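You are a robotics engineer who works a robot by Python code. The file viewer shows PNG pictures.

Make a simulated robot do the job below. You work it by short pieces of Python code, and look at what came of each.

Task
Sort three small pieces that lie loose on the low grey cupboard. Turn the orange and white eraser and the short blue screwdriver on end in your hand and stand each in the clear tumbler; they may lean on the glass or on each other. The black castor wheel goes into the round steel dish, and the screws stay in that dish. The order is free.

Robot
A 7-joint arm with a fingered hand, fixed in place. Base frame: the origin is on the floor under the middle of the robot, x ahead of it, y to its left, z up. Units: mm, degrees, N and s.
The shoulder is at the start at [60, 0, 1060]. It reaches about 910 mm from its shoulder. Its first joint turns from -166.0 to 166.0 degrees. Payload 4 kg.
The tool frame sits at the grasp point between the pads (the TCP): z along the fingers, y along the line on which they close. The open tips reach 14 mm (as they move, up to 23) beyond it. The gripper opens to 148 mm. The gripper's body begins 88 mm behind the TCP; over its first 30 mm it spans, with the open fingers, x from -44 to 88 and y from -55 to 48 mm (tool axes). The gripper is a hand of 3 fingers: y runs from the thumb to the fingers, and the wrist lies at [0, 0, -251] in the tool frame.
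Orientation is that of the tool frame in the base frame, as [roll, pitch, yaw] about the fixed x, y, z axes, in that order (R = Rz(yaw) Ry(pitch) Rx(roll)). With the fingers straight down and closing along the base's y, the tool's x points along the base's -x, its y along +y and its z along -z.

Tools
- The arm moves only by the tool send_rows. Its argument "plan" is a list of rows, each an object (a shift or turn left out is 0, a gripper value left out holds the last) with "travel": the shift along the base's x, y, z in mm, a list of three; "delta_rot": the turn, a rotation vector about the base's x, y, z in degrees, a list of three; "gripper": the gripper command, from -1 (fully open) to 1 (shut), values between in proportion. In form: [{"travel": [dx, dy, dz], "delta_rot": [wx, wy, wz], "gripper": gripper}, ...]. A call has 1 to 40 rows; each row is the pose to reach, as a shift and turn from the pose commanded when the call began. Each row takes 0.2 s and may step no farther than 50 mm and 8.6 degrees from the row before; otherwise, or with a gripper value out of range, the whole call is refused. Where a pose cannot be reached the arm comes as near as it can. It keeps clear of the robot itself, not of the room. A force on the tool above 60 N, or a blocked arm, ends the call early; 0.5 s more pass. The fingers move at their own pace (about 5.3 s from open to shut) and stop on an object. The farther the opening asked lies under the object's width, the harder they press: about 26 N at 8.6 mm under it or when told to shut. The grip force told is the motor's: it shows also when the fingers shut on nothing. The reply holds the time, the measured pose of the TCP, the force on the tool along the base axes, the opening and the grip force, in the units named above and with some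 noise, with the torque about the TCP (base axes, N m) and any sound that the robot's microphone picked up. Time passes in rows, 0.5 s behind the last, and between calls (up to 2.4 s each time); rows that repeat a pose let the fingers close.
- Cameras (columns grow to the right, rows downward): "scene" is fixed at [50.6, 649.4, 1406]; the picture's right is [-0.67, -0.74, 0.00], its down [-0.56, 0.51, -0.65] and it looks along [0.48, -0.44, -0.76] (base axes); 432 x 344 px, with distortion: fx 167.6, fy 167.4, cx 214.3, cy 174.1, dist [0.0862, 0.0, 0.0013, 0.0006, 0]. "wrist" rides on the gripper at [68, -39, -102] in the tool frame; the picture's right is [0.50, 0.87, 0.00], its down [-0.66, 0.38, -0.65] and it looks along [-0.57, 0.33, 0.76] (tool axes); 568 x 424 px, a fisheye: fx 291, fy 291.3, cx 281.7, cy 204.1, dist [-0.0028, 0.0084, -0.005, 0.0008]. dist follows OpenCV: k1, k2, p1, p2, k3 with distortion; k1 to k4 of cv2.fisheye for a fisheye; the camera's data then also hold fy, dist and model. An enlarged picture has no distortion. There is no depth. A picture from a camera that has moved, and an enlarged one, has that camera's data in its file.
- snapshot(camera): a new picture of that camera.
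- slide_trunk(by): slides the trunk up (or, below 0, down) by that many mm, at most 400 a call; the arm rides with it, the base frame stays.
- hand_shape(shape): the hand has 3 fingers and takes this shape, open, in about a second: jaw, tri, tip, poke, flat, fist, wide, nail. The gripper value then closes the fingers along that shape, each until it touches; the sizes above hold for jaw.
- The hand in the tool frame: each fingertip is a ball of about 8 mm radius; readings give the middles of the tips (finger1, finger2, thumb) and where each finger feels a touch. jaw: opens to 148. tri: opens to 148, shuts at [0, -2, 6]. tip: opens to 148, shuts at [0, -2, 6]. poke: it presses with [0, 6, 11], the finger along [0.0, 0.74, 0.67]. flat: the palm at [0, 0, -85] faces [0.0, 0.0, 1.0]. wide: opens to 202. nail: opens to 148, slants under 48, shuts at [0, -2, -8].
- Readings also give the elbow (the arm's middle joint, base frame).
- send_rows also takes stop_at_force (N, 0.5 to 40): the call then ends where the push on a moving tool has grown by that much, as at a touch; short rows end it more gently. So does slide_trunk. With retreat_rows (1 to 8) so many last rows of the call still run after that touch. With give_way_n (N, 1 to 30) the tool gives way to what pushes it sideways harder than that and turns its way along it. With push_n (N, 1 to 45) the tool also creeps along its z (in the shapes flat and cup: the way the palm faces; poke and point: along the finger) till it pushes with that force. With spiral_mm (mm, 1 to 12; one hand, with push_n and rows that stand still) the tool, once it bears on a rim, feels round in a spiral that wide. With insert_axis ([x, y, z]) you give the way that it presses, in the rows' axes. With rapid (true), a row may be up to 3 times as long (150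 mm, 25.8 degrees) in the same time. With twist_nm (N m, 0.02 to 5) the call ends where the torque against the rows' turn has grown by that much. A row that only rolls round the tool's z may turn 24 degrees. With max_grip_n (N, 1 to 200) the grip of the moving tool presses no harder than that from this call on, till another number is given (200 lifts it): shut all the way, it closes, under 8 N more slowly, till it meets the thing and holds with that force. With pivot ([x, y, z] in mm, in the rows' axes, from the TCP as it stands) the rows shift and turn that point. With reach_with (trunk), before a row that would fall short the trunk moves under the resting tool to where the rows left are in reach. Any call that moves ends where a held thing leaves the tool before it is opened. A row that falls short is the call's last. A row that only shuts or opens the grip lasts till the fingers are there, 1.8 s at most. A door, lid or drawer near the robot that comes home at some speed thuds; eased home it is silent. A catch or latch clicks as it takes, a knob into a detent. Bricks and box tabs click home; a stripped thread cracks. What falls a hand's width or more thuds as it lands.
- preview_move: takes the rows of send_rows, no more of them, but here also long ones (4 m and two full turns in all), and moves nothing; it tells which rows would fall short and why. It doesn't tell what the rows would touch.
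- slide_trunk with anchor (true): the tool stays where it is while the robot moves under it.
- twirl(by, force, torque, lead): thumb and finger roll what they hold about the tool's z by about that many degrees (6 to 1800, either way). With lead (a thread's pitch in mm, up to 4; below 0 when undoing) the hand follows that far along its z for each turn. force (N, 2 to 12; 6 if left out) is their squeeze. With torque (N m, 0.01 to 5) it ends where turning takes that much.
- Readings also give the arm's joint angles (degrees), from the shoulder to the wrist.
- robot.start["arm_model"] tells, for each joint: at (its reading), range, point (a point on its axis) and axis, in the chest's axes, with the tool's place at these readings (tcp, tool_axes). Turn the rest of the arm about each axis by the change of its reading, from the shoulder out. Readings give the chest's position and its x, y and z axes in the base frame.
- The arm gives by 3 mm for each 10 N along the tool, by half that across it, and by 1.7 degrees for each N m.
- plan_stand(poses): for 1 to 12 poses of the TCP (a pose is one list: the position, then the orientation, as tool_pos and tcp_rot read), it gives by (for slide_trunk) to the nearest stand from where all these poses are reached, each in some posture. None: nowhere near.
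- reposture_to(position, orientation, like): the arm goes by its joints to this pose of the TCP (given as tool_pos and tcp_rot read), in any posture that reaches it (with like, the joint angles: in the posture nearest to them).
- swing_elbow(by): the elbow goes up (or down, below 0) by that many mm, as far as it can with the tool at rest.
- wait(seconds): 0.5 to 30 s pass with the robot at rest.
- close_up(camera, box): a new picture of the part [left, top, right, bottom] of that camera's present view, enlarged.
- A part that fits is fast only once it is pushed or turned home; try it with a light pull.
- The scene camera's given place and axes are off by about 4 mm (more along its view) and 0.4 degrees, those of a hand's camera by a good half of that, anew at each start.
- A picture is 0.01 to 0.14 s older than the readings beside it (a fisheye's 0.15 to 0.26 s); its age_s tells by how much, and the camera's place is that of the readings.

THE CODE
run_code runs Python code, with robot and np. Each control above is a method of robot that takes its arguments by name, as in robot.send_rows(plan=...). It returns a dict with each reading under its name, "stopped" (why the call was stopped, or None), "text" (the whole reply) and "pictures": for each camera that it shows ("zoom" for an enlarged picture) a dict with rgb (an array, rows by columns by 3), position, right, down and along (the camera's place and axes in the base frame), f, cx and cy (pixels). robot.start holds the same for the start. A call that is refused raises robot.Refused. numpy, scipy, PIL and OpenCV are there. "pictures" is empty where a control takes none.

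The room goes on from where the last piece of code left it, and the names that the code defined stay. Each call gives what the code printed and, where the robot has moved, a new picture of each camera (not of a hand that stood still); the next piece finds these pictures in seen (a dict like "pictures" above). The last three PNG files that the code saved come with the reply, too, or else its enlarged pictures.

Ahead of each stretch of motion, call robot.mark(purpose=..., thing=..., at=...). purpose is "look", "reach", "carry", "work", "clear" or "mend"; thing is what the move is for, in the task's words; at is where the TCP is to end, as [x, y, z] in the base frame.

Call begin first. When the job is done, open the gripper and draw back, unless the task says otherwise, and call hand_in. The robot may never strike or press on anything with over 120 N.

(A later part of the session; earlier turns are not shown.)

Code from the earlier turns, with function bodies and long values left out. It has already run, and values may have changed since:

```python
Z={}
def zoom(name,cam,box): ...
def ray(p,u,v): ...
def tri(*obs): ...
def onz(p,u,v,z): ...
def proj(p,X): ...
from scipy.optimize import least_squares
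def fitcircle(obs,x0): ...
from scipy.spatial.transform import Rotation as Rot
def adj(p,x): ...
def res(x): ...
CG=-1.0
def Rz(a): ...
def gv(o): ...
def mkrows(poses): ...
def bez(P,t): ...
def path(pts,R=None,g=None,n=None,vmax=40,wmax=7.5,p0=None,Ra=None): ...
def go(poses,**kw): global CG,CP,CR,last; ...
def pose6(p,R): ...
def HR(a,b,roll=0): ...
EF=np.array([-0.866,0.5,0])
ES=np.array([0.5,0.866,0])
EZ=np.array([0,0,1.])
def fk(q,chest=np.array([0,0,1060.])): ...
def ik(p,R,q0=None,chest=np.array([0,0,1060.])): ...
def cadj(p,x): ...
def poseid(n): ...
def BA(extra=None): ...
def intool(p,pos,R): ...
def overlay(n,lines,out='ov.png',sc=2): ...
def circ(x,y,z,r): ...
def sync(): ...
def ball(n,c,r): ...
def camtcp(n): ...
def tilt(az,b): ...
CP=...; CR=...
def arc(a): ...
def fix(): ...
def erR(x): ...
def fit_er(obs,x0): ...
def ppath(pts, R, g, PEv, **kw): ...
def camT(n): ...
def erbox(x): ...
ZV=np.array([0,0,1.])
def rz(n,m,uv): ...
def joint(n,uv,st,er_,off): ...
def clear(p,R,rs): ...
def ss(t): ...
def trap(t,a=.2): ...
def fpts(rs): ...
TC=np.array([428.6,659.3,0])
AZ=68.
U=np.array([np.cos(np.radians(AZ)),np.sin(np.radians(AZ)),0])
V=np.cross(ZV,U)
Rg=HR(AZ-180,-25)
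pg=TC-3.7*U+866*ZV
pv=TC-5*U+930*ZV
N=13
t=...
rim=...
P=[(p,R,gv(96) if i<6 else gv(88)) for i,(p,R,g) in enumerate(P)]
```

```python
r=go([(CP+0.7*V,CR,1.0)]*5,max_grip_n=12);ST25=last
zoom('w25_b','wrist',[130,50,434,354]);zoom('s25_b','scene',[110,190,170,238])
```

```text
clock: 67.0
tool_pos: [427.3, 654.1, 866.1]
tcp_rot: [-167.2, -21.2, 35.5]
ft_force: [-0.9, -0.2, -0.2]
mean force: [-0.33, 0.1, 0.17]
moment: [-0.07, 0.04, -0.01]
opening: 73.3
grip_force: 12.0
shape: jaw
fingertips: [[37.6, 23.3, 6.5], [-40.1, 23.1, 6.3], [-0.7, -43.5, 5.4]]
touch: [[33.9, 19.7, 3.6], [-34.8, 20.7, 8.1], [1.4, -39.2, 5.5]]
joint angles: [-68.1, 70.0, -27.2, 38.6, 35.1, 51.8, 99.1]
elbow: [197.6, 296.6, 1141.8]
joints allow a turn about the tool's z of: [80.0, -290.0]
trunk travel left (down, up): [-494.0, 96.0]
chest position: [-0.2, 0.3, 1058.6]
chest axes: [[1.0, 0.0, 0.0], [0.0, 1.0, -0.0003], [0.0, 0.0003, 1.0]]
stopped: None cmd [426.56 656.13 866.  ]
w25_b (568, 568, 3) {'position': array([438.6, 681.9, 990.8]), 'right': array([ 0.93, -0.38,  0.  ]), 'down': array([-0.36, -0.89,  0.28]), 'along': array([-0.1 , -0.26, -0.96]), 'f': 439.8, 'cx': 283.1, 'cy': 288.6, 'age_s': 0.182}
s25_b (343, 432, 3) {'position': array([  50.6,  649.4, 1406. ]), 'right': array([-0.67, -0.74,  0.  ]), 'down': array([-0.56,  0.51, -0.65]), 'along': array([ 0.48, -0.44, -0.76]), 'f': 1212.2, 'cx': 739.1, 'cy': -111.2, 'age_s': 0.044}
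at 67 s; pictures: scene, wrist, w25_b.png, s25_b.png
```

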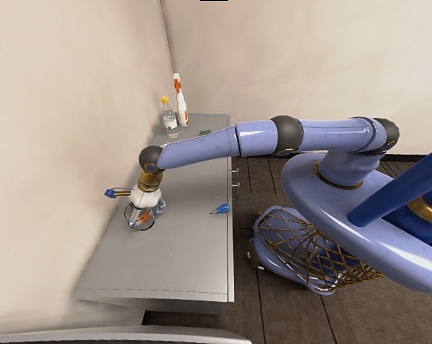

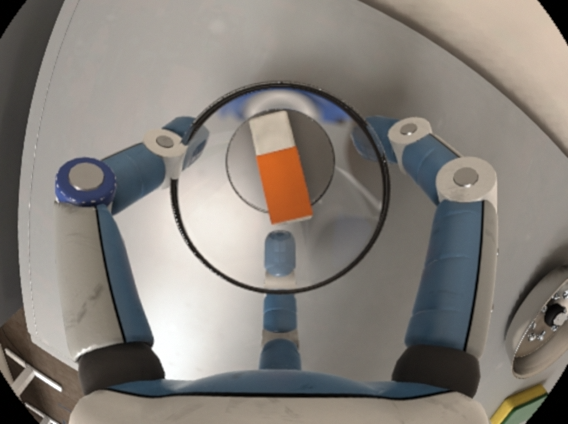

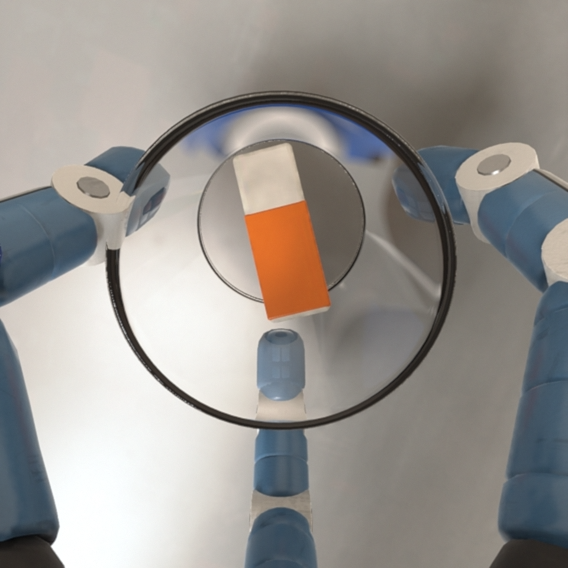

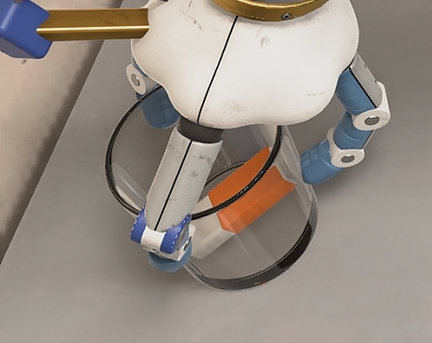

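```python
pG,RG=CP.copy(),CR
th=np.linspace(0,2*np.pi,37)
tum=np.r_[circ(TC[0],TC[1],800,34.5),circ(TC[0],TC[1],892.5,39.5)]-pG
camp=np.array([-EF*a+ES*s_+EZ*z for a,z in((88,-92),(108,-114),(92,-135)) for s_ in(-14,14)])
fp=fpts([45]*3)
d82=np.array([np.cos(np.radians(82)),np.sin(np.radians(82)),0]);axT=np.cross(ZV,d82)
def tpose(s,Y=75,T=88,end=(432,520),c=12):
    G=Rz(Y*s)*Rot.from_rotvec(axT*np.radians(T*(s**1.5)));R=G*RG
    low=min(G.apply(tum)[:,2].min(),R.apply(camp)[:,2].min()-6,(R.apply(fp[:,:3])[:,2]-fp[:,3]).min())
    xy=pG[:2]+(np.array(end)-pG[:2])*(1-(1-s)**1.3)
    return np.r_[xy,800+c-low],R
q=last['joint angles']
for s_ in np.linspace(0,1,11):
    p,R=tpose(s_);q,e=ik(p,R,q);pts=fk(q)[2];print(round(s_,1),p.round(),q.round(),round(e,1),'wrist',pts[5].round(),'elbow',pts[3].round(),np.degrees((R*RG.inv()).magnitude()).round())
P=[tpose(s_)+(1.0,) for s_ in np.linspace(0,1,25)]
print(robot.preview_move(plan=mkrows(P))['text'])
```

```text
0.0 [427. 656. 878.] [-68.  69. -27.  38.  35.  53.  99.] 0.0 wrist [ 387.  558. 1105.] elbow [ 198.  296. 1148.] 0.0
0.1 [427. 639. 880.] [-66.  68. -25.  39.  34.  56.  90.] 0.0 wrist [ 401.  547. 1112.] elbow [ 206.  290. 1155.] 8.0
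0.2 [428. 622. 883.] [-64.  70. -25.  32.  32.  65.  85.] 0.0 wrist [ 411.  549. 1122.] elbow [ 217.  288. 1143.] 17.0
0.3 [429. 606. 885.] [-60.  78. -27.  13.  30.  79.  83.] 0.6 wrist [ 414.  557. 1131.] elbow [ 241.  284. 1096.] 27.0
0.4 [429. 590. 887.] [-62.  78. -29.  13.  27.  84.  76.] 8.1 wrist [ 403.  563. 1135.] elbow [ 235.  287. 1099.] 37.0
0.5 [430. 575. 888.] [-64.  78. -30.  13.  21.  87.  70.] 12.5 wrist [ 385.  574. 1134.] elbow [ 226.  293. 1098.] 48.0
0.6 [430. 561. 887.] [-66.  79. -33.  13.  15.  89.  64.] 12.1 wrist [ 360.  589. 1125.] elbow [ 213.  300. 1093.] 60.0
0.7 [431. 548. 883.] [-70.  81. -37.  13.   9.  90.  59.] 5.7 wrist [ 330.  605. 1104.] elbow [ 197.  308. 1083.] 72.0
0.8 [431. 537. 876.] [-79.  78. -42.  31.   2.  80.  55.] 0.0 wrist [ 293.  612. 1071.] elbow [ 146.  324. 1106.] 85.0
0.9 [432. 527. 866.] [-89.  77. -47.  47.  -5.  68.  56.] 0.0 wrist [ 252.  603. 1023.] elbow [  92.  333. 1110.] 98.0
1.0 [432. 520. 864.] [-98.  81. -54.  59. -12.  58.  60.] 0.0 wrist [216. 584. 975.] elbow [  41.  336. 1094.] 110.0
would fall short: row 10, 11, 12, 13, 14, 15, 16, 17, 18, 19 (row 10: the arm is stretched; short by 7.0 mm and 6.0 degrees; another posture of the arm reaches the last pose; with reach_with the robot looks for a place from which the rows are in reach)
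fingertips at the last pose, as now bent (base frame): [[445.0, 560.0, 852.0], [453.0, 500.0, 901.0], [416.0, 492.0, 833.0]]
at 67 s; pictures: scene, wrist
```

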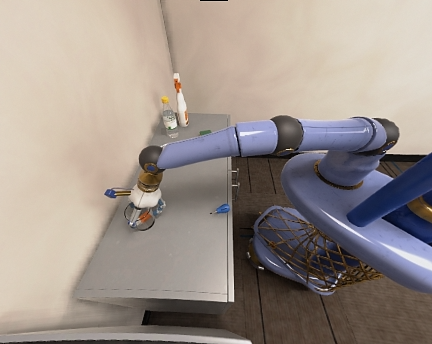

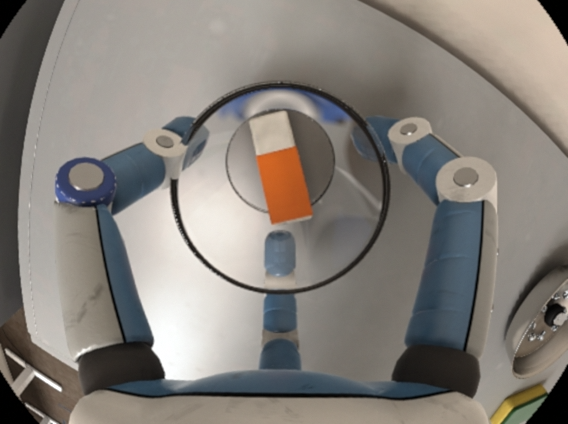

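```python
def tpose(s,Y=72,T=88,end=(432,512),c=12,extra=0):
    G=Rz(Y*s)*Rot.from_rotvec(axT*np.radians(T*(s**1.6)+extra));R=G*RG
    low=min(G.apply(tum)[:,2].min(),R.apply(camp)[:,2].min()-6,(R.apply(fp[:,:3])[:,2]-fp[:,3]).min())
    xy=pG[:2]+(np.array(end)-pG[:2])*(1-(1-s)**2.1)
    return np.r_[xy,800+c-low],R
P=[tpose(s_)+(1.0,) for s_ in np.linspace(0,1,25)]
t=robot.preview_move(plan=mkrows(P))['text'];print(t);assert 'every row' in t
q=last['joint angles']
for p,R,_ in P[::3]:
    q,e=ik(p,R,q);print(q.round(),end=' ')
P=[tpose(0,c=2)+(1.0,),tpose(0.001,c=6)+(1.0,),tpose(0.006,c=10)+(1.0,)]+[tpose(0.01+0.44*ss(i/12))+(1.0,) for i in range(1,13)]
robot.mark(purpose='mend',thing='orange and white eraser (toppled in the clear tumbler)',at=[float(a) for a in tpose(1)[0]])
r=go(P)
zoom('w26_b','wrist',[130,50,434,354])
```

```text
every row is in reach
fingertips at the last pose, as now bent (base frame): [[448.0, 551.0, 852.0], [452.0, 491.0, 901.0], [414.0, 484.0, 833.0]]
[-68.  69. -27.  38.  35.  53.  99.] [-66.  64. -24.  47.  35.  53.  85.] [-65.  63. -24.  46.  31.  60.  77.] [-65.  65. -25.  41.  26.  69.  72.] [-66.  68. -28.  35.  20.  77.  66.] [-70.  71. -32.  33.  12.  81.  61.] [-78.  72. -37.  38.   4.  78.  57.] [-87.  74. -43.  48.  -5.  70.  57.] [-96.  80. -51.  57. -15.  62.  62.] clock: 70.3
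tool_pos: [429.6, 551.8, 886.3]
tcp_rot: [175.4, -3.8, 71.7]
ft_force: [0.1, 0.1, -2.6]
moment: [0.03, 0.02, 0.02]
opening: 72.7
grip_force: 12.0
shape: jaw
fingertips: [[39.0, 21.7, 5.8], [-37.6, 22.1, 6.2], [-0.7, -43.5, 5.4]]
touch: [[35.0, 19.2, 4.8], [-34.5, 20.3, 8.5], [0.6, -38.8, 5.0]]
joint angles: [-65.6, 66.1, -26.0, 38.2, 21.2, 73.8, 68.7]
elbow: [207.4, 285.1, 1165.9]
joints allow a turn about the tool's z of: [110.0, -250.0]
trunk travel left (down, up): [-494.0, 96.0]
chest position: [-0.0, 0.4, 1058.6]
chest axes: [[1.0, 0.0, -0.0002], [0.0, 1.0, -0.0004], [0.0002, 0.0004, 1.0]]
stopped: None cmd [430.45 553.07 887.78]
w26_b (568, 568, 3) {'position': array([404.8, 625.4, 987.9]), 'right': array([0.97, 0.2 , 0.1 ]), 'down': array([ 0.09, -0.77,  0.64]), 'along': array([ 0.2 , -0.61, -0.76]), 'f': 439.8, 'cx': 283.1, 'cy': 288.6, 'age_s': 0.177}
at 70 s; pictures: scene, wrist, w26_b.png
```

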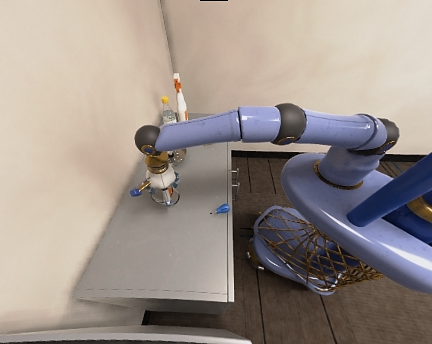

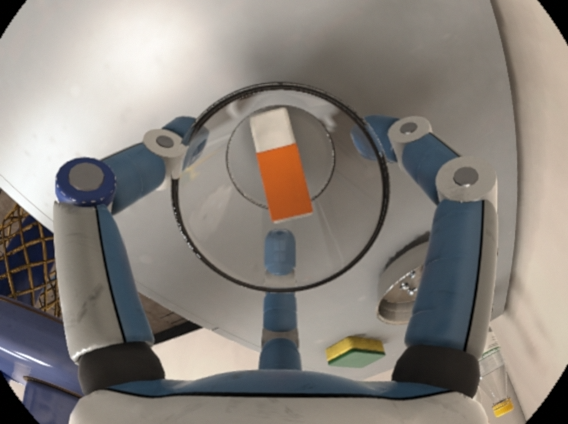

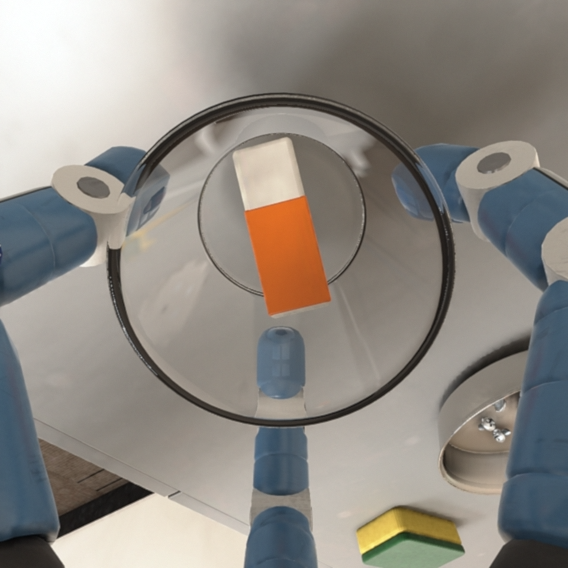

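```python
P=[tpose(0.45+0.55*ss(i/17),extra=2*ss(i/17),c=12+3*ss(i/17))+(1.0,) for i in range(1,18)]
t=robot.preview_move(plan=mkrows(P))['text'];assert 'every row' in t
r=go(P);ST27=last
zoom('w27_b','wrist',[130,50,434,354]);zoom('s27_b','scene',[135,160,205,216])
```

```text
clock: 74.0
tool_pos: [432.9, 510.1, 872.0]
tcp_rot: [122.1, 39.7, 92.4]
ft_force: [0.5, -0.4, -3.3]
moment: [0.04, 0.05, 0.01]
opening: 72.1
grip_force: 12.2
shape: jaw
fingertips: [[39.0, 21.7, 5.8], [-37.6, 21.1, 5.8], [-0.7, -43.5, 5.4]]
touch: [[35.2, 18.4, 5.4], [-31.7, 18.6, 7.0], [1.0, -39.5, 5.2]]
joint angles: [-97.3, 80.4, -52.7, 57.7, -14.8, 62.3, 61.8]
elbow: [46.9, 336.4, 1093.6]
joints allow a turn about the tool's z of: [130.0, -250.0]
trunk travel left (down, up): [-494.0, 96.0]
chest position: [-0.0, 0.5, 1058.0]
chest axes: [[1.0, 0.0, -0.0002], [0.0, 1.0, -0.0005], [0.0002, 0.0005, 1.0]]
stopped: None cmd [432.   512.   872.61]
w27_b (568, 568, 3) {'position': array([324.7, 572.4, 842.7]), 'right': array([0.43, 0.87, 0.24]), 'down': array([-0.35, -0.09,  0.93]), 'along': array([ 0.84, -0.48,  0.26]), 'f': 439.8, 'cx': 283.1, 'cy': 288.6, 'age_s': 0.174}
s27_b (343, 432, 3) {'position': array([  50.6,  649.4, 1406. ]), 'right': array([-0.67, -0.74,  0.  ]), 'down': array([-0.56,  0.51, -0.65]), 'along': array([ 0.48, -0.44, -0.76]), 'f': 1031.4, 'cx': 484.0, 'cy': 86.6, 'age_s': 0.036}
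at 74 s; pictures: scene, wrist, w27_b.png, s27_b.png
```

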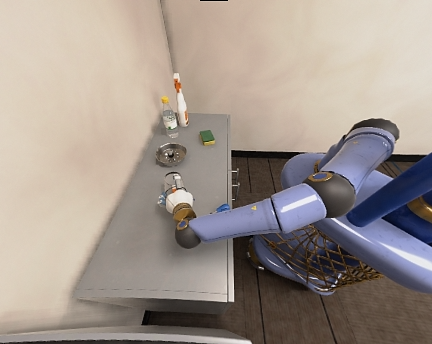

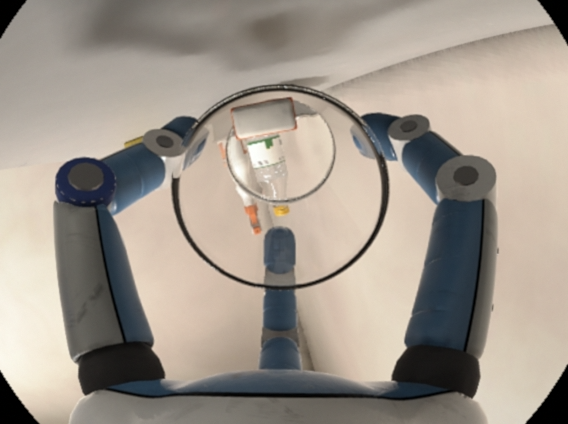

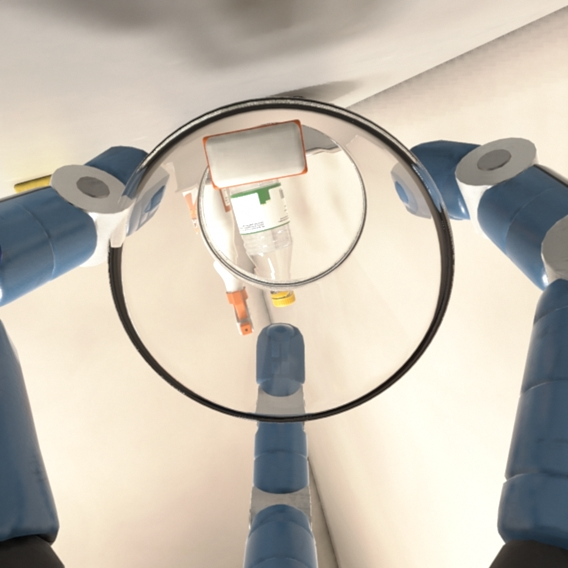

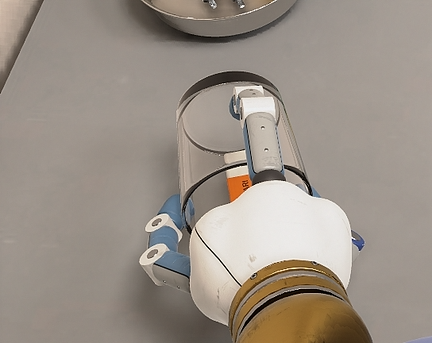

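```python
def tback(s,**kw):
    p,R=tpose(s,**kw);return p+np.array([-8,-14,0])*(1-s)**2.1,R
N=28
P=[tback(1-0.92*trap(i/N,.25),extra=2+11*trap(i/N,.25),c=15-4*ss(i/N))+(1.0,) for i in range(1,N+1)]
t=robot.preview_move(plan=mkrows(P))['text'];print(t)
q=last['joint angles']
for p,R,_ in P[::3]:
    q,e=ik(p,R,q);print(q.round(),round(e,1))
```

```text
would fall short: row 25, 26, 27, 28 (row 25: the arm is stretched; short by 7.0 mm and 2.0 degrees; no clear posture reaches the last pose from here; it does with the tool turned by [15.0, 0.0, 2.0] degrees about the base axes; with reach_with the robot looks for a place from which the rows are in reach)
fingertips at the last pose, as now bent (base frame): [[465.0, 632.0, 885.0], [411.0, 581.0, 870.0], [391.0, 652.0, 880.0]]
[-97.  81. -52.  57. -15.  63.  62.] 0.0
[-93.  80. -49.  52. -11.  66.  60.] 0.0
[-85.  76. -44.  44.  -4.  74.  58.] 0.0
[-76.  75. -38.  31.   4.  83.  59.] 0.0
[-66.  79. -33.  13.  12.  93.  67.] 0.0
[-63.  78. -30.  13.  19.  91.  75.] 0.9
[-63.  75. -28.  18.  23.  84.  82.] 0.0
[-62.  77. -27.  15.  26.  81.  93.] 0.0
[-63.  79. -29.  13.  28.  79. 100.] 4.1
[-63.  79. -29.  13.  29.  78. 102.] 6.6
at 74 s; pictures: scene, wrist
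```

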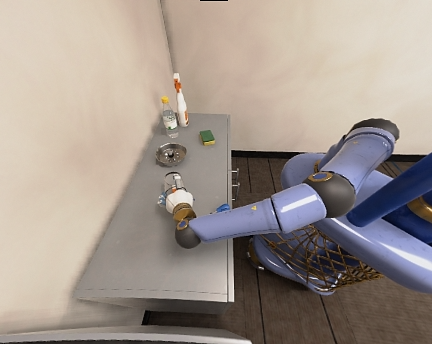

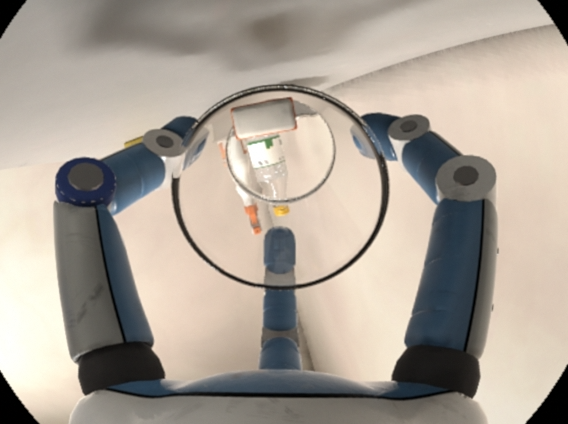

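```python
def tback(s,**kw):
    p,R=tpose(s,**kw);return p+np.array([-10,-18,0])*(1-s),R
N=27
P=[tback(1-0.85*trap(i/N,.25),extra=2+6*trap(i/N,.25)**2,c=15-4*ss(i/N))+(1.0,) for i in range(1,N+1)]
t=robot.preview_move(plan=mkrows(P))['text'];print(t);assert 'every row' in t
q=last['joint angles'];j4=[]
for p,R,_ in P:
    q,e=ik(p,R,q);j4.append(q[3])
print(np.round(j4));assert min(j4)>26
robot.mark(purpose='mend',thing='clear tumbler (back to its place)',at=[419,642,866])
r=go(P);ST28=last
zoom('w28_b','wrist',[130,50,434,354]);zoom('s28_b','scene',[122,180,182,228])
```

```text
every row is in reach
fingertips at the last pose, as now bent (base frame): [[462.0, 614.0, 884.0], [413.0, 558.0, 868.0], [387.0, 627.0, 880.0]]
[57. 56. 54. 53. 51. 49. 46. 44. 41. 39. 37. 35. 35. 35. 36. 37. 38. 39.
 41. 42. 42. 42. 42. 41. 41. 40. 40.]
clock: 79.8
tool_pos: [420.0, 597.7, 881.9]
tcp_rot: [-176.2, -12.7, 49.0]
ft_force: [-0.2, -0.9, -2.6]
moment: [-0.02, -0.01, -0.03]
opening: 72.2
grip_force: 11.8
shape: jaw
fingertips: [[39.0, 21.7, 5.8], [-36.0, 20.5, 5.6], [-0.7, -43.5, 5.4]]
touch: [[35.1, 18.6, 5.0], [-31.9, 19.3, 6.6], [1.6, -38.7, 5.3]]
joint angles: [-67.3, 65.9, -27.2, 40.7, 29.6, 64.6, 88.7]
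elbow: [195.3, 290.2, 1168.2]
joints allow a turn about the tool's z of: [90.0, -280.0]
trunk travel left (down, up): [-494.0, 96.0]
chest position: [-0.0, 0.4, 1058.0]
chest axes: [[1.0, 0.0, -0.0002], [0.0, 1.0, -0.0004], [0.0002, 0.0004, 1.0]]
stopped: None cmd [419.64 599.16 883.53]
w28_b (568, 568, 3) {'position': array([425.8, 653.4, 999. ]), 'right': array([ 0.98, -0.19,  0.05]), 'down': array([-0.19, -0.86,  0.47]), 'along': array([-0.04, -0.47, -0.88]), 'f': 439.8, 'cx': 283.1, 'cy': 288.6, 'age_s': 0.162}
s28_b (343, 432, 3) {'position': array([  50.6,  649.4, 1406. ]), 'right': array([-0.67, -0.74,  0.  ]), 'down': array([-0.56,  0.51, -0.65]), 'along': array([ 0.48, -0.44, -0.76]), 'f': 1208.4, 'cx': 655.9, 'cy': -41.2, 'age_s': 0.024}
at 80 s; pictures: scene, wrist, w28_b.png, s28_b.png
```

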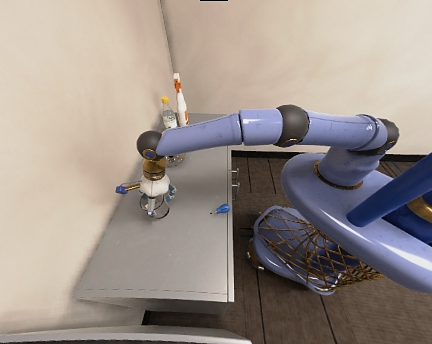

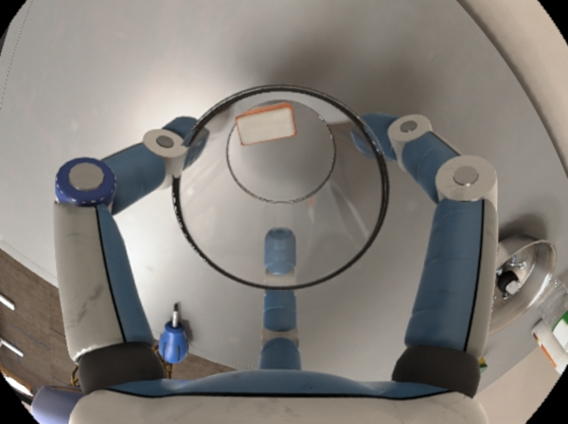

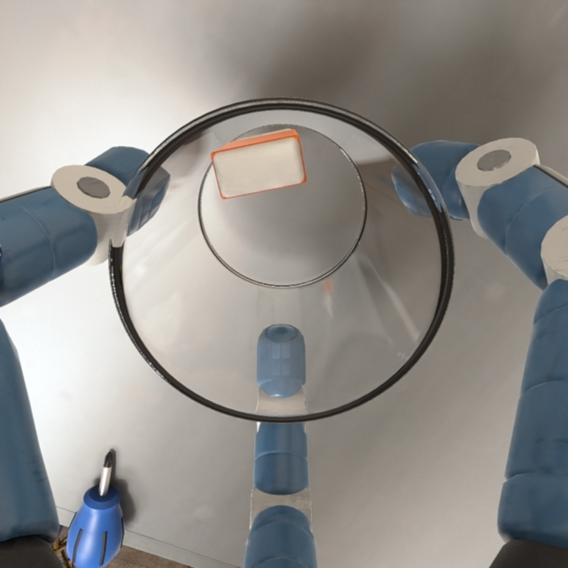

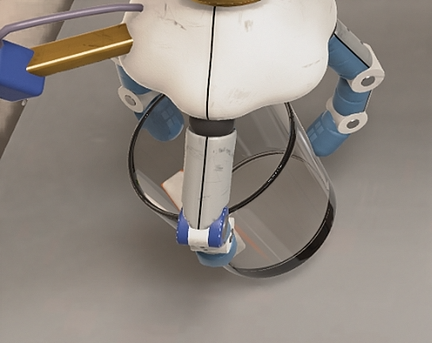

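```python
fix()
from scipy.ndimage import map_coordinates,gaussian_filter
def ringpts(n,c,rx,ry,w,angs,sg=1.0):
    g=gaussian_filter(Z[n]['rgb'].astype(float).mean(2),sg);out=[]
    for a in np.radians(angs):
        t=np.linspace(-w,w,81);x=c[0]+(rx+t)*np.cos(a);y=c[1]+(ry+t)*np.sin(a)
        v=map_coordinates(g,[y,x],order=1);i=np.argmin(v);out.append((x[i],y[i]))
    return np.array(out)
ar=list(range(0,180,15))+[235,250,270,290,305];af=list(range(-45,70,15))+[120,135,150,165,180,195]
def fittum(n,rimp,flp,x0,rr=37.9,rf=32.3,dep=76.5,free_=False):
    def f(x):
        R=Rot.from_rotvec(np.radians([x[3],x[4],0]));ax=R.apply(ZV);r=[]
        for pts,c0,rad in((rimp,x[:3],rr),(flp,x[:3]-dep*ax,rf)):
            for u,v in pts:
                c,d=ray(n,u,v);X=c+d*((c0-c)@ax)/(d@ax);r.append(np.linalg.norm(X-c0)-rad)
        return r
    s=least_squares(f,x0,loss='soft_l1',f_scale=.3);print(n,s.x,np.abs(s.fun).mean().round(2));return s.x
t24=fittum('w24_b',ringpts('w24_b',(278,254),166,163,9,ar,2.5),ringpts('w24_b',(280,221),83,83,4,af),[429,657,892,0,0])
t25=fittum('w25_b',ringpts('w25_b',(281,259),168,164,9,ar,2.5),ringpts('w25_b',(282,221),83,82,4,af),[429,657,892,0,0])
t28=fittum('w28_b',ringpts('w28_b',(281,260),165,158,9,ar,2.5),ringpts('w28_b',(282,205),83,81,5,af),[420,600,905,-8,0])
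# rigid change in the hand, by the nominal cameras
def tum_in_cam(n,x):
    c,R=camT(n);return R.inv().apply(x[:3]-c),R.inv().apply(Rot.from_rotvec(np.radians([x[3],x[4],0])).apply(ZV))
c24,R24=camT('w24_b');pc,ac=tum_in_cam('w28_b',t28)
ax_new=R24.apply(ac);ax_old=Rot.from_rotvec(np.radians([t24[3],t24[4],0])).apply(ZV);print('axis at the grasp pose',ax_new,ax_old,'rim shift',c24+R24.apply(pc)-t24[:3])
xe=fit_er([('w28_b',[0,10.9,0],(221,198)),('w28_b',[0,-10.9,0],(306,182)),('w28_b',[0,10.9,-12],(211,153)),('w28_b',[0,-10.9,-12],(299,136)),('w28_b',[37.7,-10.9,-12],(293,128))],[420,630,890,-90,85,0])
print(erR(xe).apply([1,0,0]),(xe[:3]-t28[:3])@Rot.from_rotvec(np.radians([t28[3],t28[4],0])).apply(ZV))
```

```text
w24_b [428.42 656.8  891.92   0.16   0.09] 0.21
w25_b [427.94 656.5  894.66   1.18  -0.25] 0.15
w28_b [420.78 605.25 909.64  -5.92  -1.82] 0.23
axis at the grasp pose [-0.04 -0.1   0.99] [ 0. -0.  1.] rim shift [-0.07 -2.5   0.35]
pose [420.3  621.46 887.97 288.62 258.35 160.85] rms 0.72
[-0.06  0.19  0.98] -19.86452918106829
at 80 s; pictures: none, as the robot has not moved
```

```python
ax28=Rot.from_rotvec(np.radians([t28[3]-t24[3],t28[4]-t24[4],0]))
rel=t28[:3]-camtcp('w28_b')[0];print(rel,camtcp('w28_b')[0],ST28['tool_pos'],CP,camtcp('w24_b')[0])
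G=Rz(-10.8)*ax28.inv();Rset=G*CR
off=CP-(camtcp('w28_b')[0]+np.array(ST28['tool_pos']))/2
pset=np.array([418.5,638.5,892.0])-G.apply(rel)+off;print(pset,ik(pset,Rset,last['joint angles']))
P=path([pset+[0,-4,14],pset+[0,0,4]],Rset,1.0,n=14)
t=robot.preview_move(plan=mkrows(P))['text'];print(t);assert 'every row' in t
r=go(P);ST29=last
zoom('w29_b','wrist',[130,50,434,354]);zoom('s29_b','scene',[114,188,174,236])
fix()
t29=fittum('w29_b',ringpts('w29_b',(281,260),165,158,9,ar,2.5),ringpts('w29_b',(282,205),83,81,5,af),[420,640,896,0,0])
```

```text
[-0.89  4.99 27.04] [421.67 600.26 882.6 ] [420.0, 597.7, 881.9] [419.64 599.16 883.53] [429.13 654.97 864.77]
[416.89 636.62 865.85] (array([-67.59,  71.01, -27.6 ,  34.75,  32.67,  60.  , 101.56]), np.float64(4.482805925390051e-05))
every row is in reach
fingertips at the last pose, as now bent (base frame): [[462.0, 643.0, 871.0], [403.0, 599.0, 851.0], [390.0, 671.0, 871.0]]
clock: 82.8
tool_pos: [418.2, 636.5, 869.5]
tcp_rot: [-170.7, -15.8, 36.8]
ft_force: [0.2, 0.4, -3.2]
moment: [-0.03, -0.02, 0.0]
opening: 72.2
grip_force: 11.8
shape: jaw
fingertips: [[39.0, 21.7, 5.8], [-38.2, 21.1, 5.1], [-0.7, -43.5, 5.4]]
touch: [[34.0, 19.1, 5.1], [-32.9, 18.7, 7.0], [0.4, -39.2, 5.2]]
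joint angles: [-67.4, 70.8, -27.5, 34.0, 32.0, 61.2, 102.1]
elbow: [206.0, 300.6, 1138.1]
joints allow a turn about the tool's z of: [70.0, -290.0]
trunk travel left (down, up): [-494.0, 96.0]
chest position: [0.1, 0.6, 1058.0]
chest axes: [[1.0, 0.0, -0.0003], [0.0, 1.0, -0.0006], [0.0003, 0.0006, 1.0]]
stopped: None cmd [416.89 636.62 869.85]
w29_b (568, 568, 3) {'position': array([434.3, 676.8, 989.8]), 'right': array([ 0.93, -0.37,  0.  ]), 'down': array([-0.35, -0.86,  0.38]), 'along': array([-0.14, -0.36, -0.92]), 'f': 439.8, 'cx': 283.1, 'cy': 288.6, 'age_s': 0.19}
s29_b (343, 432, 3) {'position': array([  50.6,  649.4, 1406. ]), 'right': array([-0.67, -0.74,  0.  ]), 'down': array([-0.56,  0.51, -0.65]), 'along': array([ 0.48, -0.44, -0.76]), 'f': 1210.3, 'cx': 711.0, 'cy': -97.0, 'age_s': 0.052}
w29_b [419.08 640.27 896.06  -0.26   0.07] 0.21
at 83 s; pictures: scene, wrist, w29_b.png, s29_b.png
```

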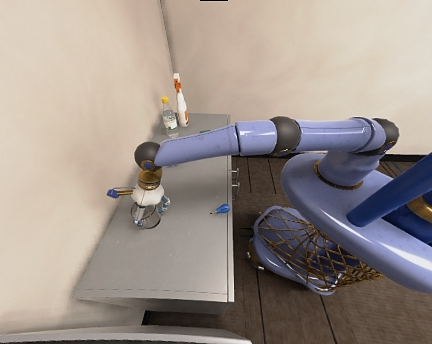

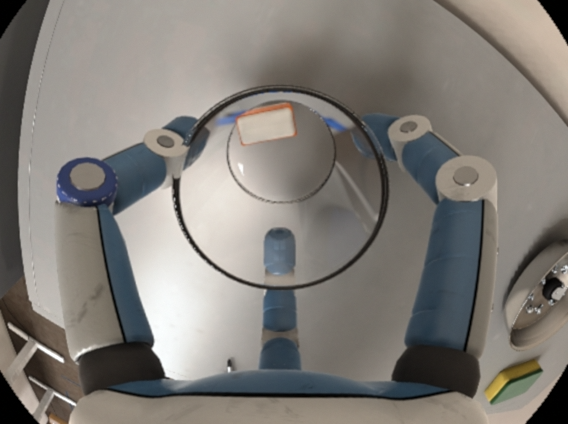

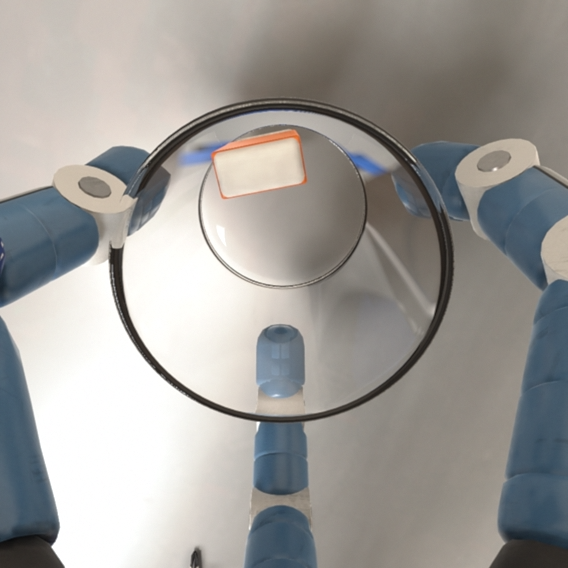

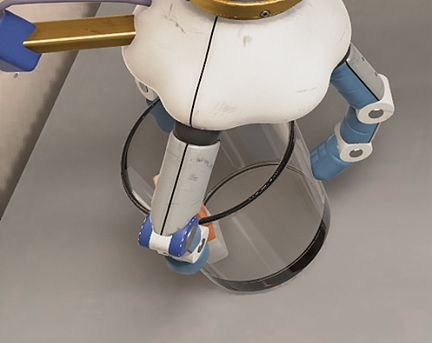

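```python
p0=CP.copy();Rn=Rot.from_rotvec(np.radians([0.25,0,0]))*CR
r=go([(p0-k*ZV,Rn,1.0) for k in (0.7,1.6,2.4,3.0,3.5,4.0,4.3,4.3,4.3)])
zoom('w30_b','wrist',[130,50,434,354]);zoom('s30_b','scene',[114,188,174,236])
fix()
t30=fittum('w30_b',ringpts('w30_b',(281,260),165,158,9,ar,2.5),ringpts('w30_b',(282,205),83,81,5,af),[420,640,896,0,0])
```

```text
clock: 84.6
tool_pos: [416.6, 635.3, 865.4]
tcp_rot: [-170.1, -16.3, 36.6]
ft_force: [1.1, 0.5, 0.9]
mean force: [0.72, 0.28, 0.89]
moment: [-0.04, -0.04, -0.02]
opening: 72.2
grip_force: 11.5
shape: jaw
fingertips: [[39.0, 21.7, 5.8], [-37.4, 21.2, 4.4], [-0.7, -43.5, 5.4]]
touch: [[34.2, 18.8, 5.2], [-31.6, 19.5, 6.2], [1.5, -38.9, 5.7]]
joint angles: [-67.8, 69.8, -27.1, 36.9, 32.4, 58.9, 101.1]
elbow: [200.0, 294.6, 1142.1]
joints allow a turn about the tool's z of: [70.0, -290.0]
trunk travel left (down, up): [-494.0, 96.0]
chest position: [-0.1, 0.3, 1058.0]
chest axes: [[1.0, 0.0, -0.0001], [0.0, 1.0, -0.0003], [0.0001, 0.0003, 1.0]]
stopped: None cmd [416.89 636.62 865.55]
w30_b (568, 568, 3) {'position': array([434.3, 674.6, 988.3]), 'right': array([ 0.93, -0.38, -0.  ]), 'down': array([-0.35, -0.86,  0.37]), 'along': array([-0.14, -0.34, -0.93]), 'f': 439.8, 'cx': 283.1, 'cy': 288.6, 'age_s': 0.18}
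s30_b (343, 432, 3) {'position': array([  50.6,  649.4, 1406. ]), 'right': array([-0.67, -0.74,  0.  ]), 'down': array([-0.56,  0.51, -0.65]), 'along': array([ 0.48, -0.44, -0.76]), 'f': 1210.3, 'cx': 711.0, 'cy': -97.0, 'age_s': 0.042}
w30_b [419.11 639.16 894.37   0.25  -0.3 ] 0.28
at 85 s; pictures: scene, wrist, w30_b.png, s30_b.png
```

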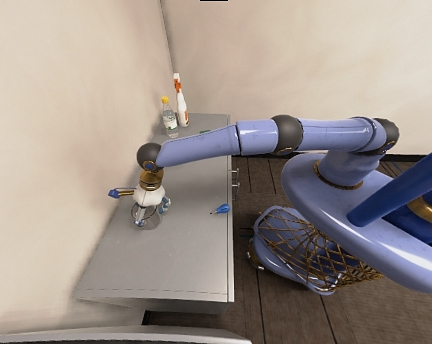

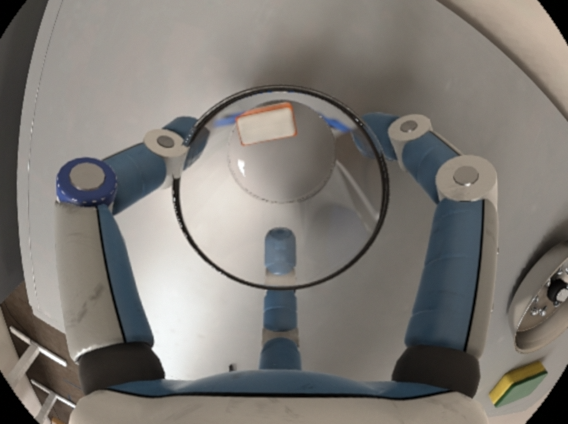

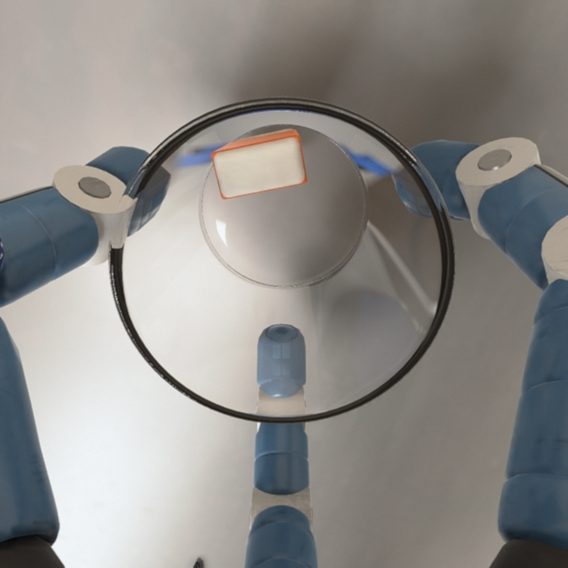

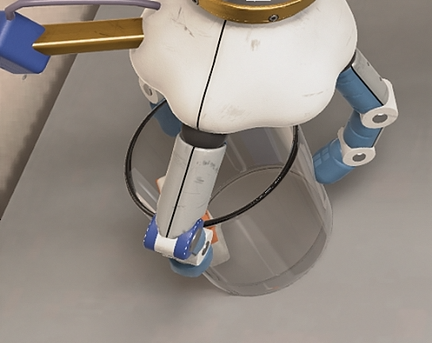

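```python
robot.mark(purpose='clear',thing='clear tumbler',at=[float(a) for a in CP+[-5,-10,75]])
r=go([(CP,CR,1.0)],max_grip_n=3)
r=go([(CP,CR,gv(98))]*2)
zoom('w31_b','wrist',[130,50,434,354]);zoom('s31_b','scene',[114,188,174,236])
```

```text
clock: 85.3
tool_pos: [416.6, 635.1, 865.3]
tcp_rot: [-170.1, -16.3, 36.5]
ft_force: [1.3, 0.3, 0.5]
mean force: [0.88, 0.46, 0.63]
moment: [0.0, -0.04, -0.02]
opening: 73.8
grip_force: 4.4
shape: jaw
fingertips: [[40.3, 22.1, 5.6], [-38.2, 21.7, 5.2], [0.8, -45.2, 6.0]]
touch: [[34.5, 19.1, 4.6], [-32.1, 19.5, 7.0], [1.1, -39.4, 4.9]]
joint angles: [-67.8, 69.8, -27.1, 36.9, 32.4, 58.9, 101.1]
elbow: [199.2, 297.7, 1144.5]
joints allow a turn about the tool's z of: [70.0, -290.0]
trunk travel left (down, up): [-494.0, 96.0]
chest position: [-0.1, 0.2, 1058.0]
chest axes: [[1.0, 0.0, -0.0001], [0.0, 1.0, -0.0002], [0.0001, 0.0002, 1.0]]
stopped: None cmd [416.89 636.62 865.55]
clock: 86.8
tool_pos: [416.5, 635.9, 865.8]
tcp_rot: [-170.1, -16.3, 36.7]
ft_force: [-0.2, 0.4, 0.8]
mean force: [0.21, -0.06, 0.43]
moment: [0.02, 0.01, 0.02]
opening: 96.6
grip_force: 0.0
shape: jaw
fingertips: [[49.5, 27.8, 6.0], [-48.6, 27.9, 5.2], [-0.5, -57.3, 6.2]]
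joint angles: [-67.7, 70.0, -27.0, 36.7, 32.4, 58.9, 101.1]
elbow: [197.5, 299.1, 1142.0]
joints allow a turn about the tool's z of: [70.0, -290.0]
trunk travel left (down, up): [-494.0, 96.0]
chest position: [-0.2, 0.3, 1058.0]
chest axes: [[1.0, 0.0, 0.0], [0.0, 1.0, -0.0003], [0.0, 0.0003, 1.0]]
stopped: None cmd [416.89 636.62 865.55]
w31_b (568, 568, 3) {'position': array([434.4, 674.3, 984.7]), 'right': array([ 0.93, -0.37, -0.  ]), 'down': array([-0.34, -0.86,  0.37]), 'along': array([-0.14, -0.34, -0.93]), 'f': 439.8, 'cx': 283.1, 'cy': 288.6, 'age_s': 0.188}
s31_b (343, 432, 3) {'position': array([  50.6,  649.4, 1406. ]), 'right': array([-0.67, -0.74,  0.  ]), 'down': array([-0.56,  0.51, -0.65]), 'along': array([ 0.48, -0.44, -0.76]), 'f': 1210.3, 'cx': 711.0, 'cy': -97.0, 'age_s': 0.05}
at 87 s; pictures: scene, wrist, w31_b.png, s31_b.png
```

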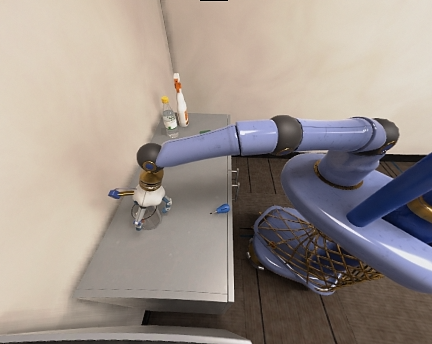

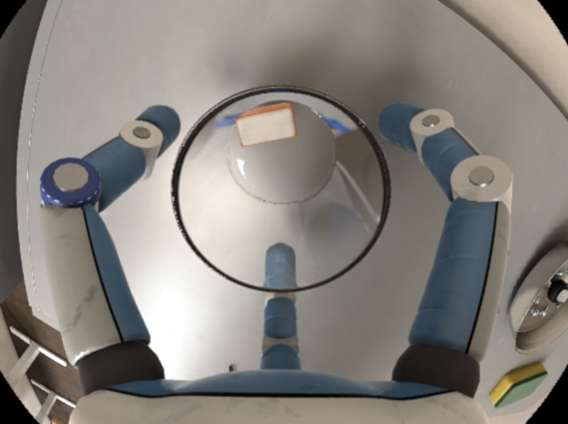

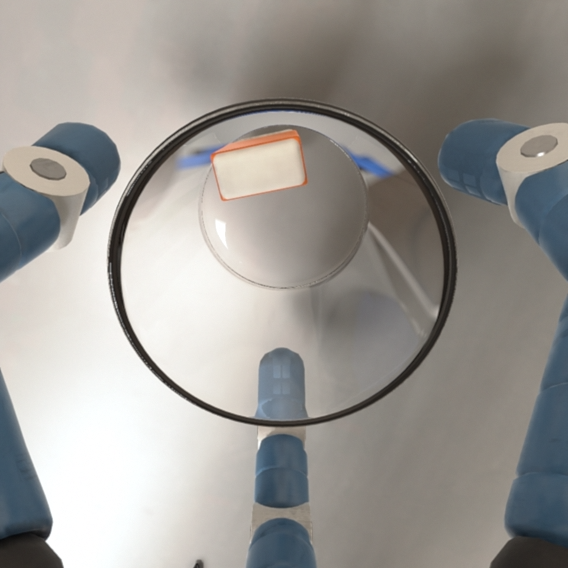

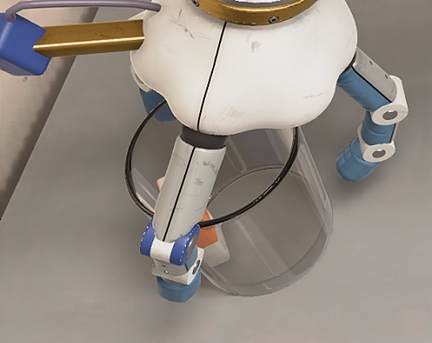

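```python
zoom('s31_sd','scene',[203,195,239,224])
fix()
t31=fittum('w31_b',ringpts('w31_b',(282,263),167,160,9,ar,2.5),ringpts('w31_b',(283,206),83,81,5,af),[420,640,892,0,0])
print('eraser top',[onz('w31_b',u,v,875).round(1) for u,v in((221,200),(307,184),(211,154),(300,137))])
tipS=tri(('w_sd',386,431),('s_sd',126,206),('w18_sd',335,548));print(tipS)
print(tri(('w_sd',368,407),('s_sd',147,199),('w18_sd',329,501)))
SIL={'w18_sd':[(196,5),(184,45),(172,85),(178,133),(185,180),(246,328),(251,367),(354,17),(370,52),(386,88),(369,325),(375,362),(303,390),(332,390),(316,498),(342,498)],
 's_sd':[(187,159),(203,204),(212,200),(200,154),(262,118),(285,123),(301,170),(284,188),(150,192),(154,203),(184,180),(188,191)],
 'w_sd':[(354,318),(339,301),(283,374),(272,356),(168,270),(162,240),(285,183),(250,165),(327,371),(340,362),(361,413),(375,402)]}
def sdfit():
    def prof(x): return np.array([0,x[6],x[7],x[8],x[8]+5,x[8]+6.5]),np.array([x[9],x[10],x[11],x[12],x[13],x[13]-1])
    def geo(x):
        T=x[:3];a,p=np.radians(x[3:5]);A=np.array([np.cos(a)*np.cos(p),np.sin(a)*np.cos(p),-np.sin(p)]);return T,A
    T,A=geo(np.r_[tipS[0],62,10])
    for n,pts in SIL.items():
        for uv in pts:
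            c,d=ray(n,*uv);nn=np.cross(d,A);dist=(c-T)@nn/np.linalg.norm(nn);s_=np.linalg.lstsq(np.c_[A,-d],c-T,rcond=None)[0][0]
            print(n,uv,round(s_,1),round(dist,1))
sdfit()
```

```text
s31_sd (343, 432, 3) {'position': array([  50.6,  649.4, 1406. ]), 'right': array([-0.67, -0.74,  0.  ]), 'down': array([-0.56,  0.51, -0.65]), 'along': array([ 0.48, -0.44, -0.76]), 'f': 2003.6, 'cx': 136.6, 'cy': -249.1, 'age_s': 0.05}
w31_b [419.19 638.78 892.     0.48  -0.44] 0.33
eraser top [array([411.4, 660. , 875. ]), array([432.6, 655.7, 875. ]), array([413.8, 670.8, 875. ]), array([434.9, 666.5, 875. ])]
(array([292.93, 459.99, 801.81]), [0.3, 0.9, 1.2])
(array([288.66, 451.75, 804.15]), [0.3, 1.4, 1.7])
w18_sd (196, 5) -80.5 15.0
w18_sd (184, 45) -75.5 17.4
w18_sd (172, 85) -70.4 19.9
w18_sd (178, 133) -64.4 19.9
w18_sd (185, 180) -58.3 19.7
w18_sd (246, 328) -37.3 12.6
w18_sd (251, 367) -31.1 12.5
w18_sd (354, 17) -80.8 -8.7
w18_sd (370, 52) -76.6 -11.0
w18_sd (386, 88) -72.1 -13.3
w18_sd (369, 325) -38.2 -8.8
w18_sd (375, 362) -32.2 -9.6
w18_sd (303, 390) -27.4 3.7
w18_sd (332, 390) -27.5 -1.5
w18_sd (316, 498) -8.4 2.9
w18_sd (342, 498) -8.3 -2.0
s_sd (187, 159) -33.5 11.9
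s_sd (203, 204) -34.6 -9.2
s_sd (212, 200) -39.0 -8.7
s_sd (200, 154) -39.8 12.4
s_sd (262, 118) -71.7 19.5
s_sd (285, 123) -81.0 14.3
s_sd (301, 170) -81.5 -7.8
s_sd (284, 188) -71.7 -13.1
s_sd (150, 192) -13.1 2.8
s_sd (154, 203) -13.5 -2.4
s_sd (184, 180) -29.5 3.4
s_sd (188, 191) -29.8 -1.8
w_sd (354, 318) -32.2 -9.4
w_sd (339, 301) -38.4 -8.8
w_sd (283, 374) -32.0 12.0
w_sd (272, 356) -37.8 11.6
w_sd (168, 270) -72.8 18.9
w_sd (162, 240) -79.4 15.9
w_sd (285, 183) -71.5 -13.9
w_sd (250, 165) -80.2 -9.8
w_sd (327, 371) -24.9 3.1
w_sd (340, 362) -24.7 -0.7
w_sd (361, 413) -9.2 2.4
w_sd (375, 402) -9.3 -1.9
at 87 s; pictures: s31_sd.png
```

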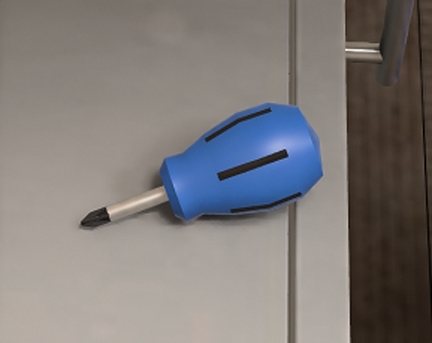

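```python
PS=np.array([-83,-81,-71.3,-58.3,-38,-32,-29.3,-29.2,-8,0]);PR=np.array([0,11.8,16.6,17,10.6,11,8,2.5,2.5,0.5])
def sdgeo(x):
    a,p=np.radians(x[3:5]);return x[:3],np.array([np.cos(a)*np.cos(p),np.sin(a)*np.cos(p),-np.sin(p)])
def fit_sd(SIL,tips,x0):
    def f(x):
        T,A=sdgeo(x);r=[]
        for n,pts in SIL.items():
            for uv in pts:
                c,d=ray(n,*uv);nn=np.cross(d,A);dist=abs((c-T)@nn)/np.linalg.norm(nn);s_=np.linalg.lstsq(np.c_[A,-d],c-T,rcond=None)[0][0]
                r.append(dist-np.interp(s_,PS[1:],PR[1:]))
        for o in tips:
            c,d=ray(*o);r+=list(2*np.cross(T-c,d))
        return r
    s=least_squares(f,x0,loss='soft_l1',f_scale=.7);print(s.x,np.abs(s.fun).mean());return s.x
xs=fit_sd(SIL,[('w_sd',386,431),('s_sd',126,206),('w18_sd',335,548)],[292,460,803,64.6,12.8])
ST_,SA=sdgeo(xs);sa=xs[3]
PSD=-13.9*EF+6.5*EZ
pinS=ST_-66.5*SA;print(pinS);nS=np.cross(np.cross(SA,ZV),SA);nS/=np.linalg.norm(nS);pinS=pinS-nS*(pinS[2]-811)/nS[2];print(pinS)
for b in (35,40,45,50,55,58):
    R=HR(sa,b);p=pinS-R.apply(PSD);q,e=ik(p,R,[-64,30,0,120,0,-20,-60])
    P=[(CP+[-6,-12,80],CR,CG),(np.array([330,520,960]),HR(-20,0),CG),(p+[20,40,70],HR(sa,b*.7),CG),(p,R,CG)]
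    print(b,p,q.round(),round(e,1),fk(q)[2][5].round(),robot.plan_stand(poses=[pose6(p,R)])['by'],robot.preview_move(plan=mkrows(P))['text'].split('\n')[0])
```

```text
[292.62 459.69 802.17  64.61  10.13] 0.4281127525386857
[264.56 400.54 813.87]
[264.34 400.08 811.  ]
35 [267.62 407.   824.3 ] [-61.  30.   1. 136.  -3. -21. -60.] 0.0 [ 206.  277. 1030.] 0.0 every row is in reach
40 [267.11 405.93 824.91] [-62.  31.   0. 139.  -3. -30. -60.] 0.0 [ 198.  260. 1017.] 0.0 every row is in reach
45 [266.58 404.81 825.42] [-62.  33.   0. 142.  -3. -40. -60.] 0.0 [ 191.  245. 1003.] 0.0 every row is in reach
50 [266.03 403.65 825.83] [-62.  36.  -0. 144.  -3. -51. -60.] 0.0 [184. 230. 987.] 0.0 every row is in reach
55 [265.47 402.47 826.11] [-62.  40.  -0. 146.  -3. -61. -60.] 0.0 [177. 217. 970.] 0.0 every row is in reach
58 [265.13 401.76 826.23] [-62.  42.  -0. 147.  -3. -67. -60.] 0.0 [174. 210. 959.] 0.0 would fall short: row 4 (row 4: joint 4 at its end (1 is at the shoulder); short by 4.0 mm and 1.0 degrees; the last pose is in reach with the trunk moved by -250.0 mm; with reach_with the robot looks for a place from which the rows are in reach)
at 87 s; pictures: scene, wrist
```

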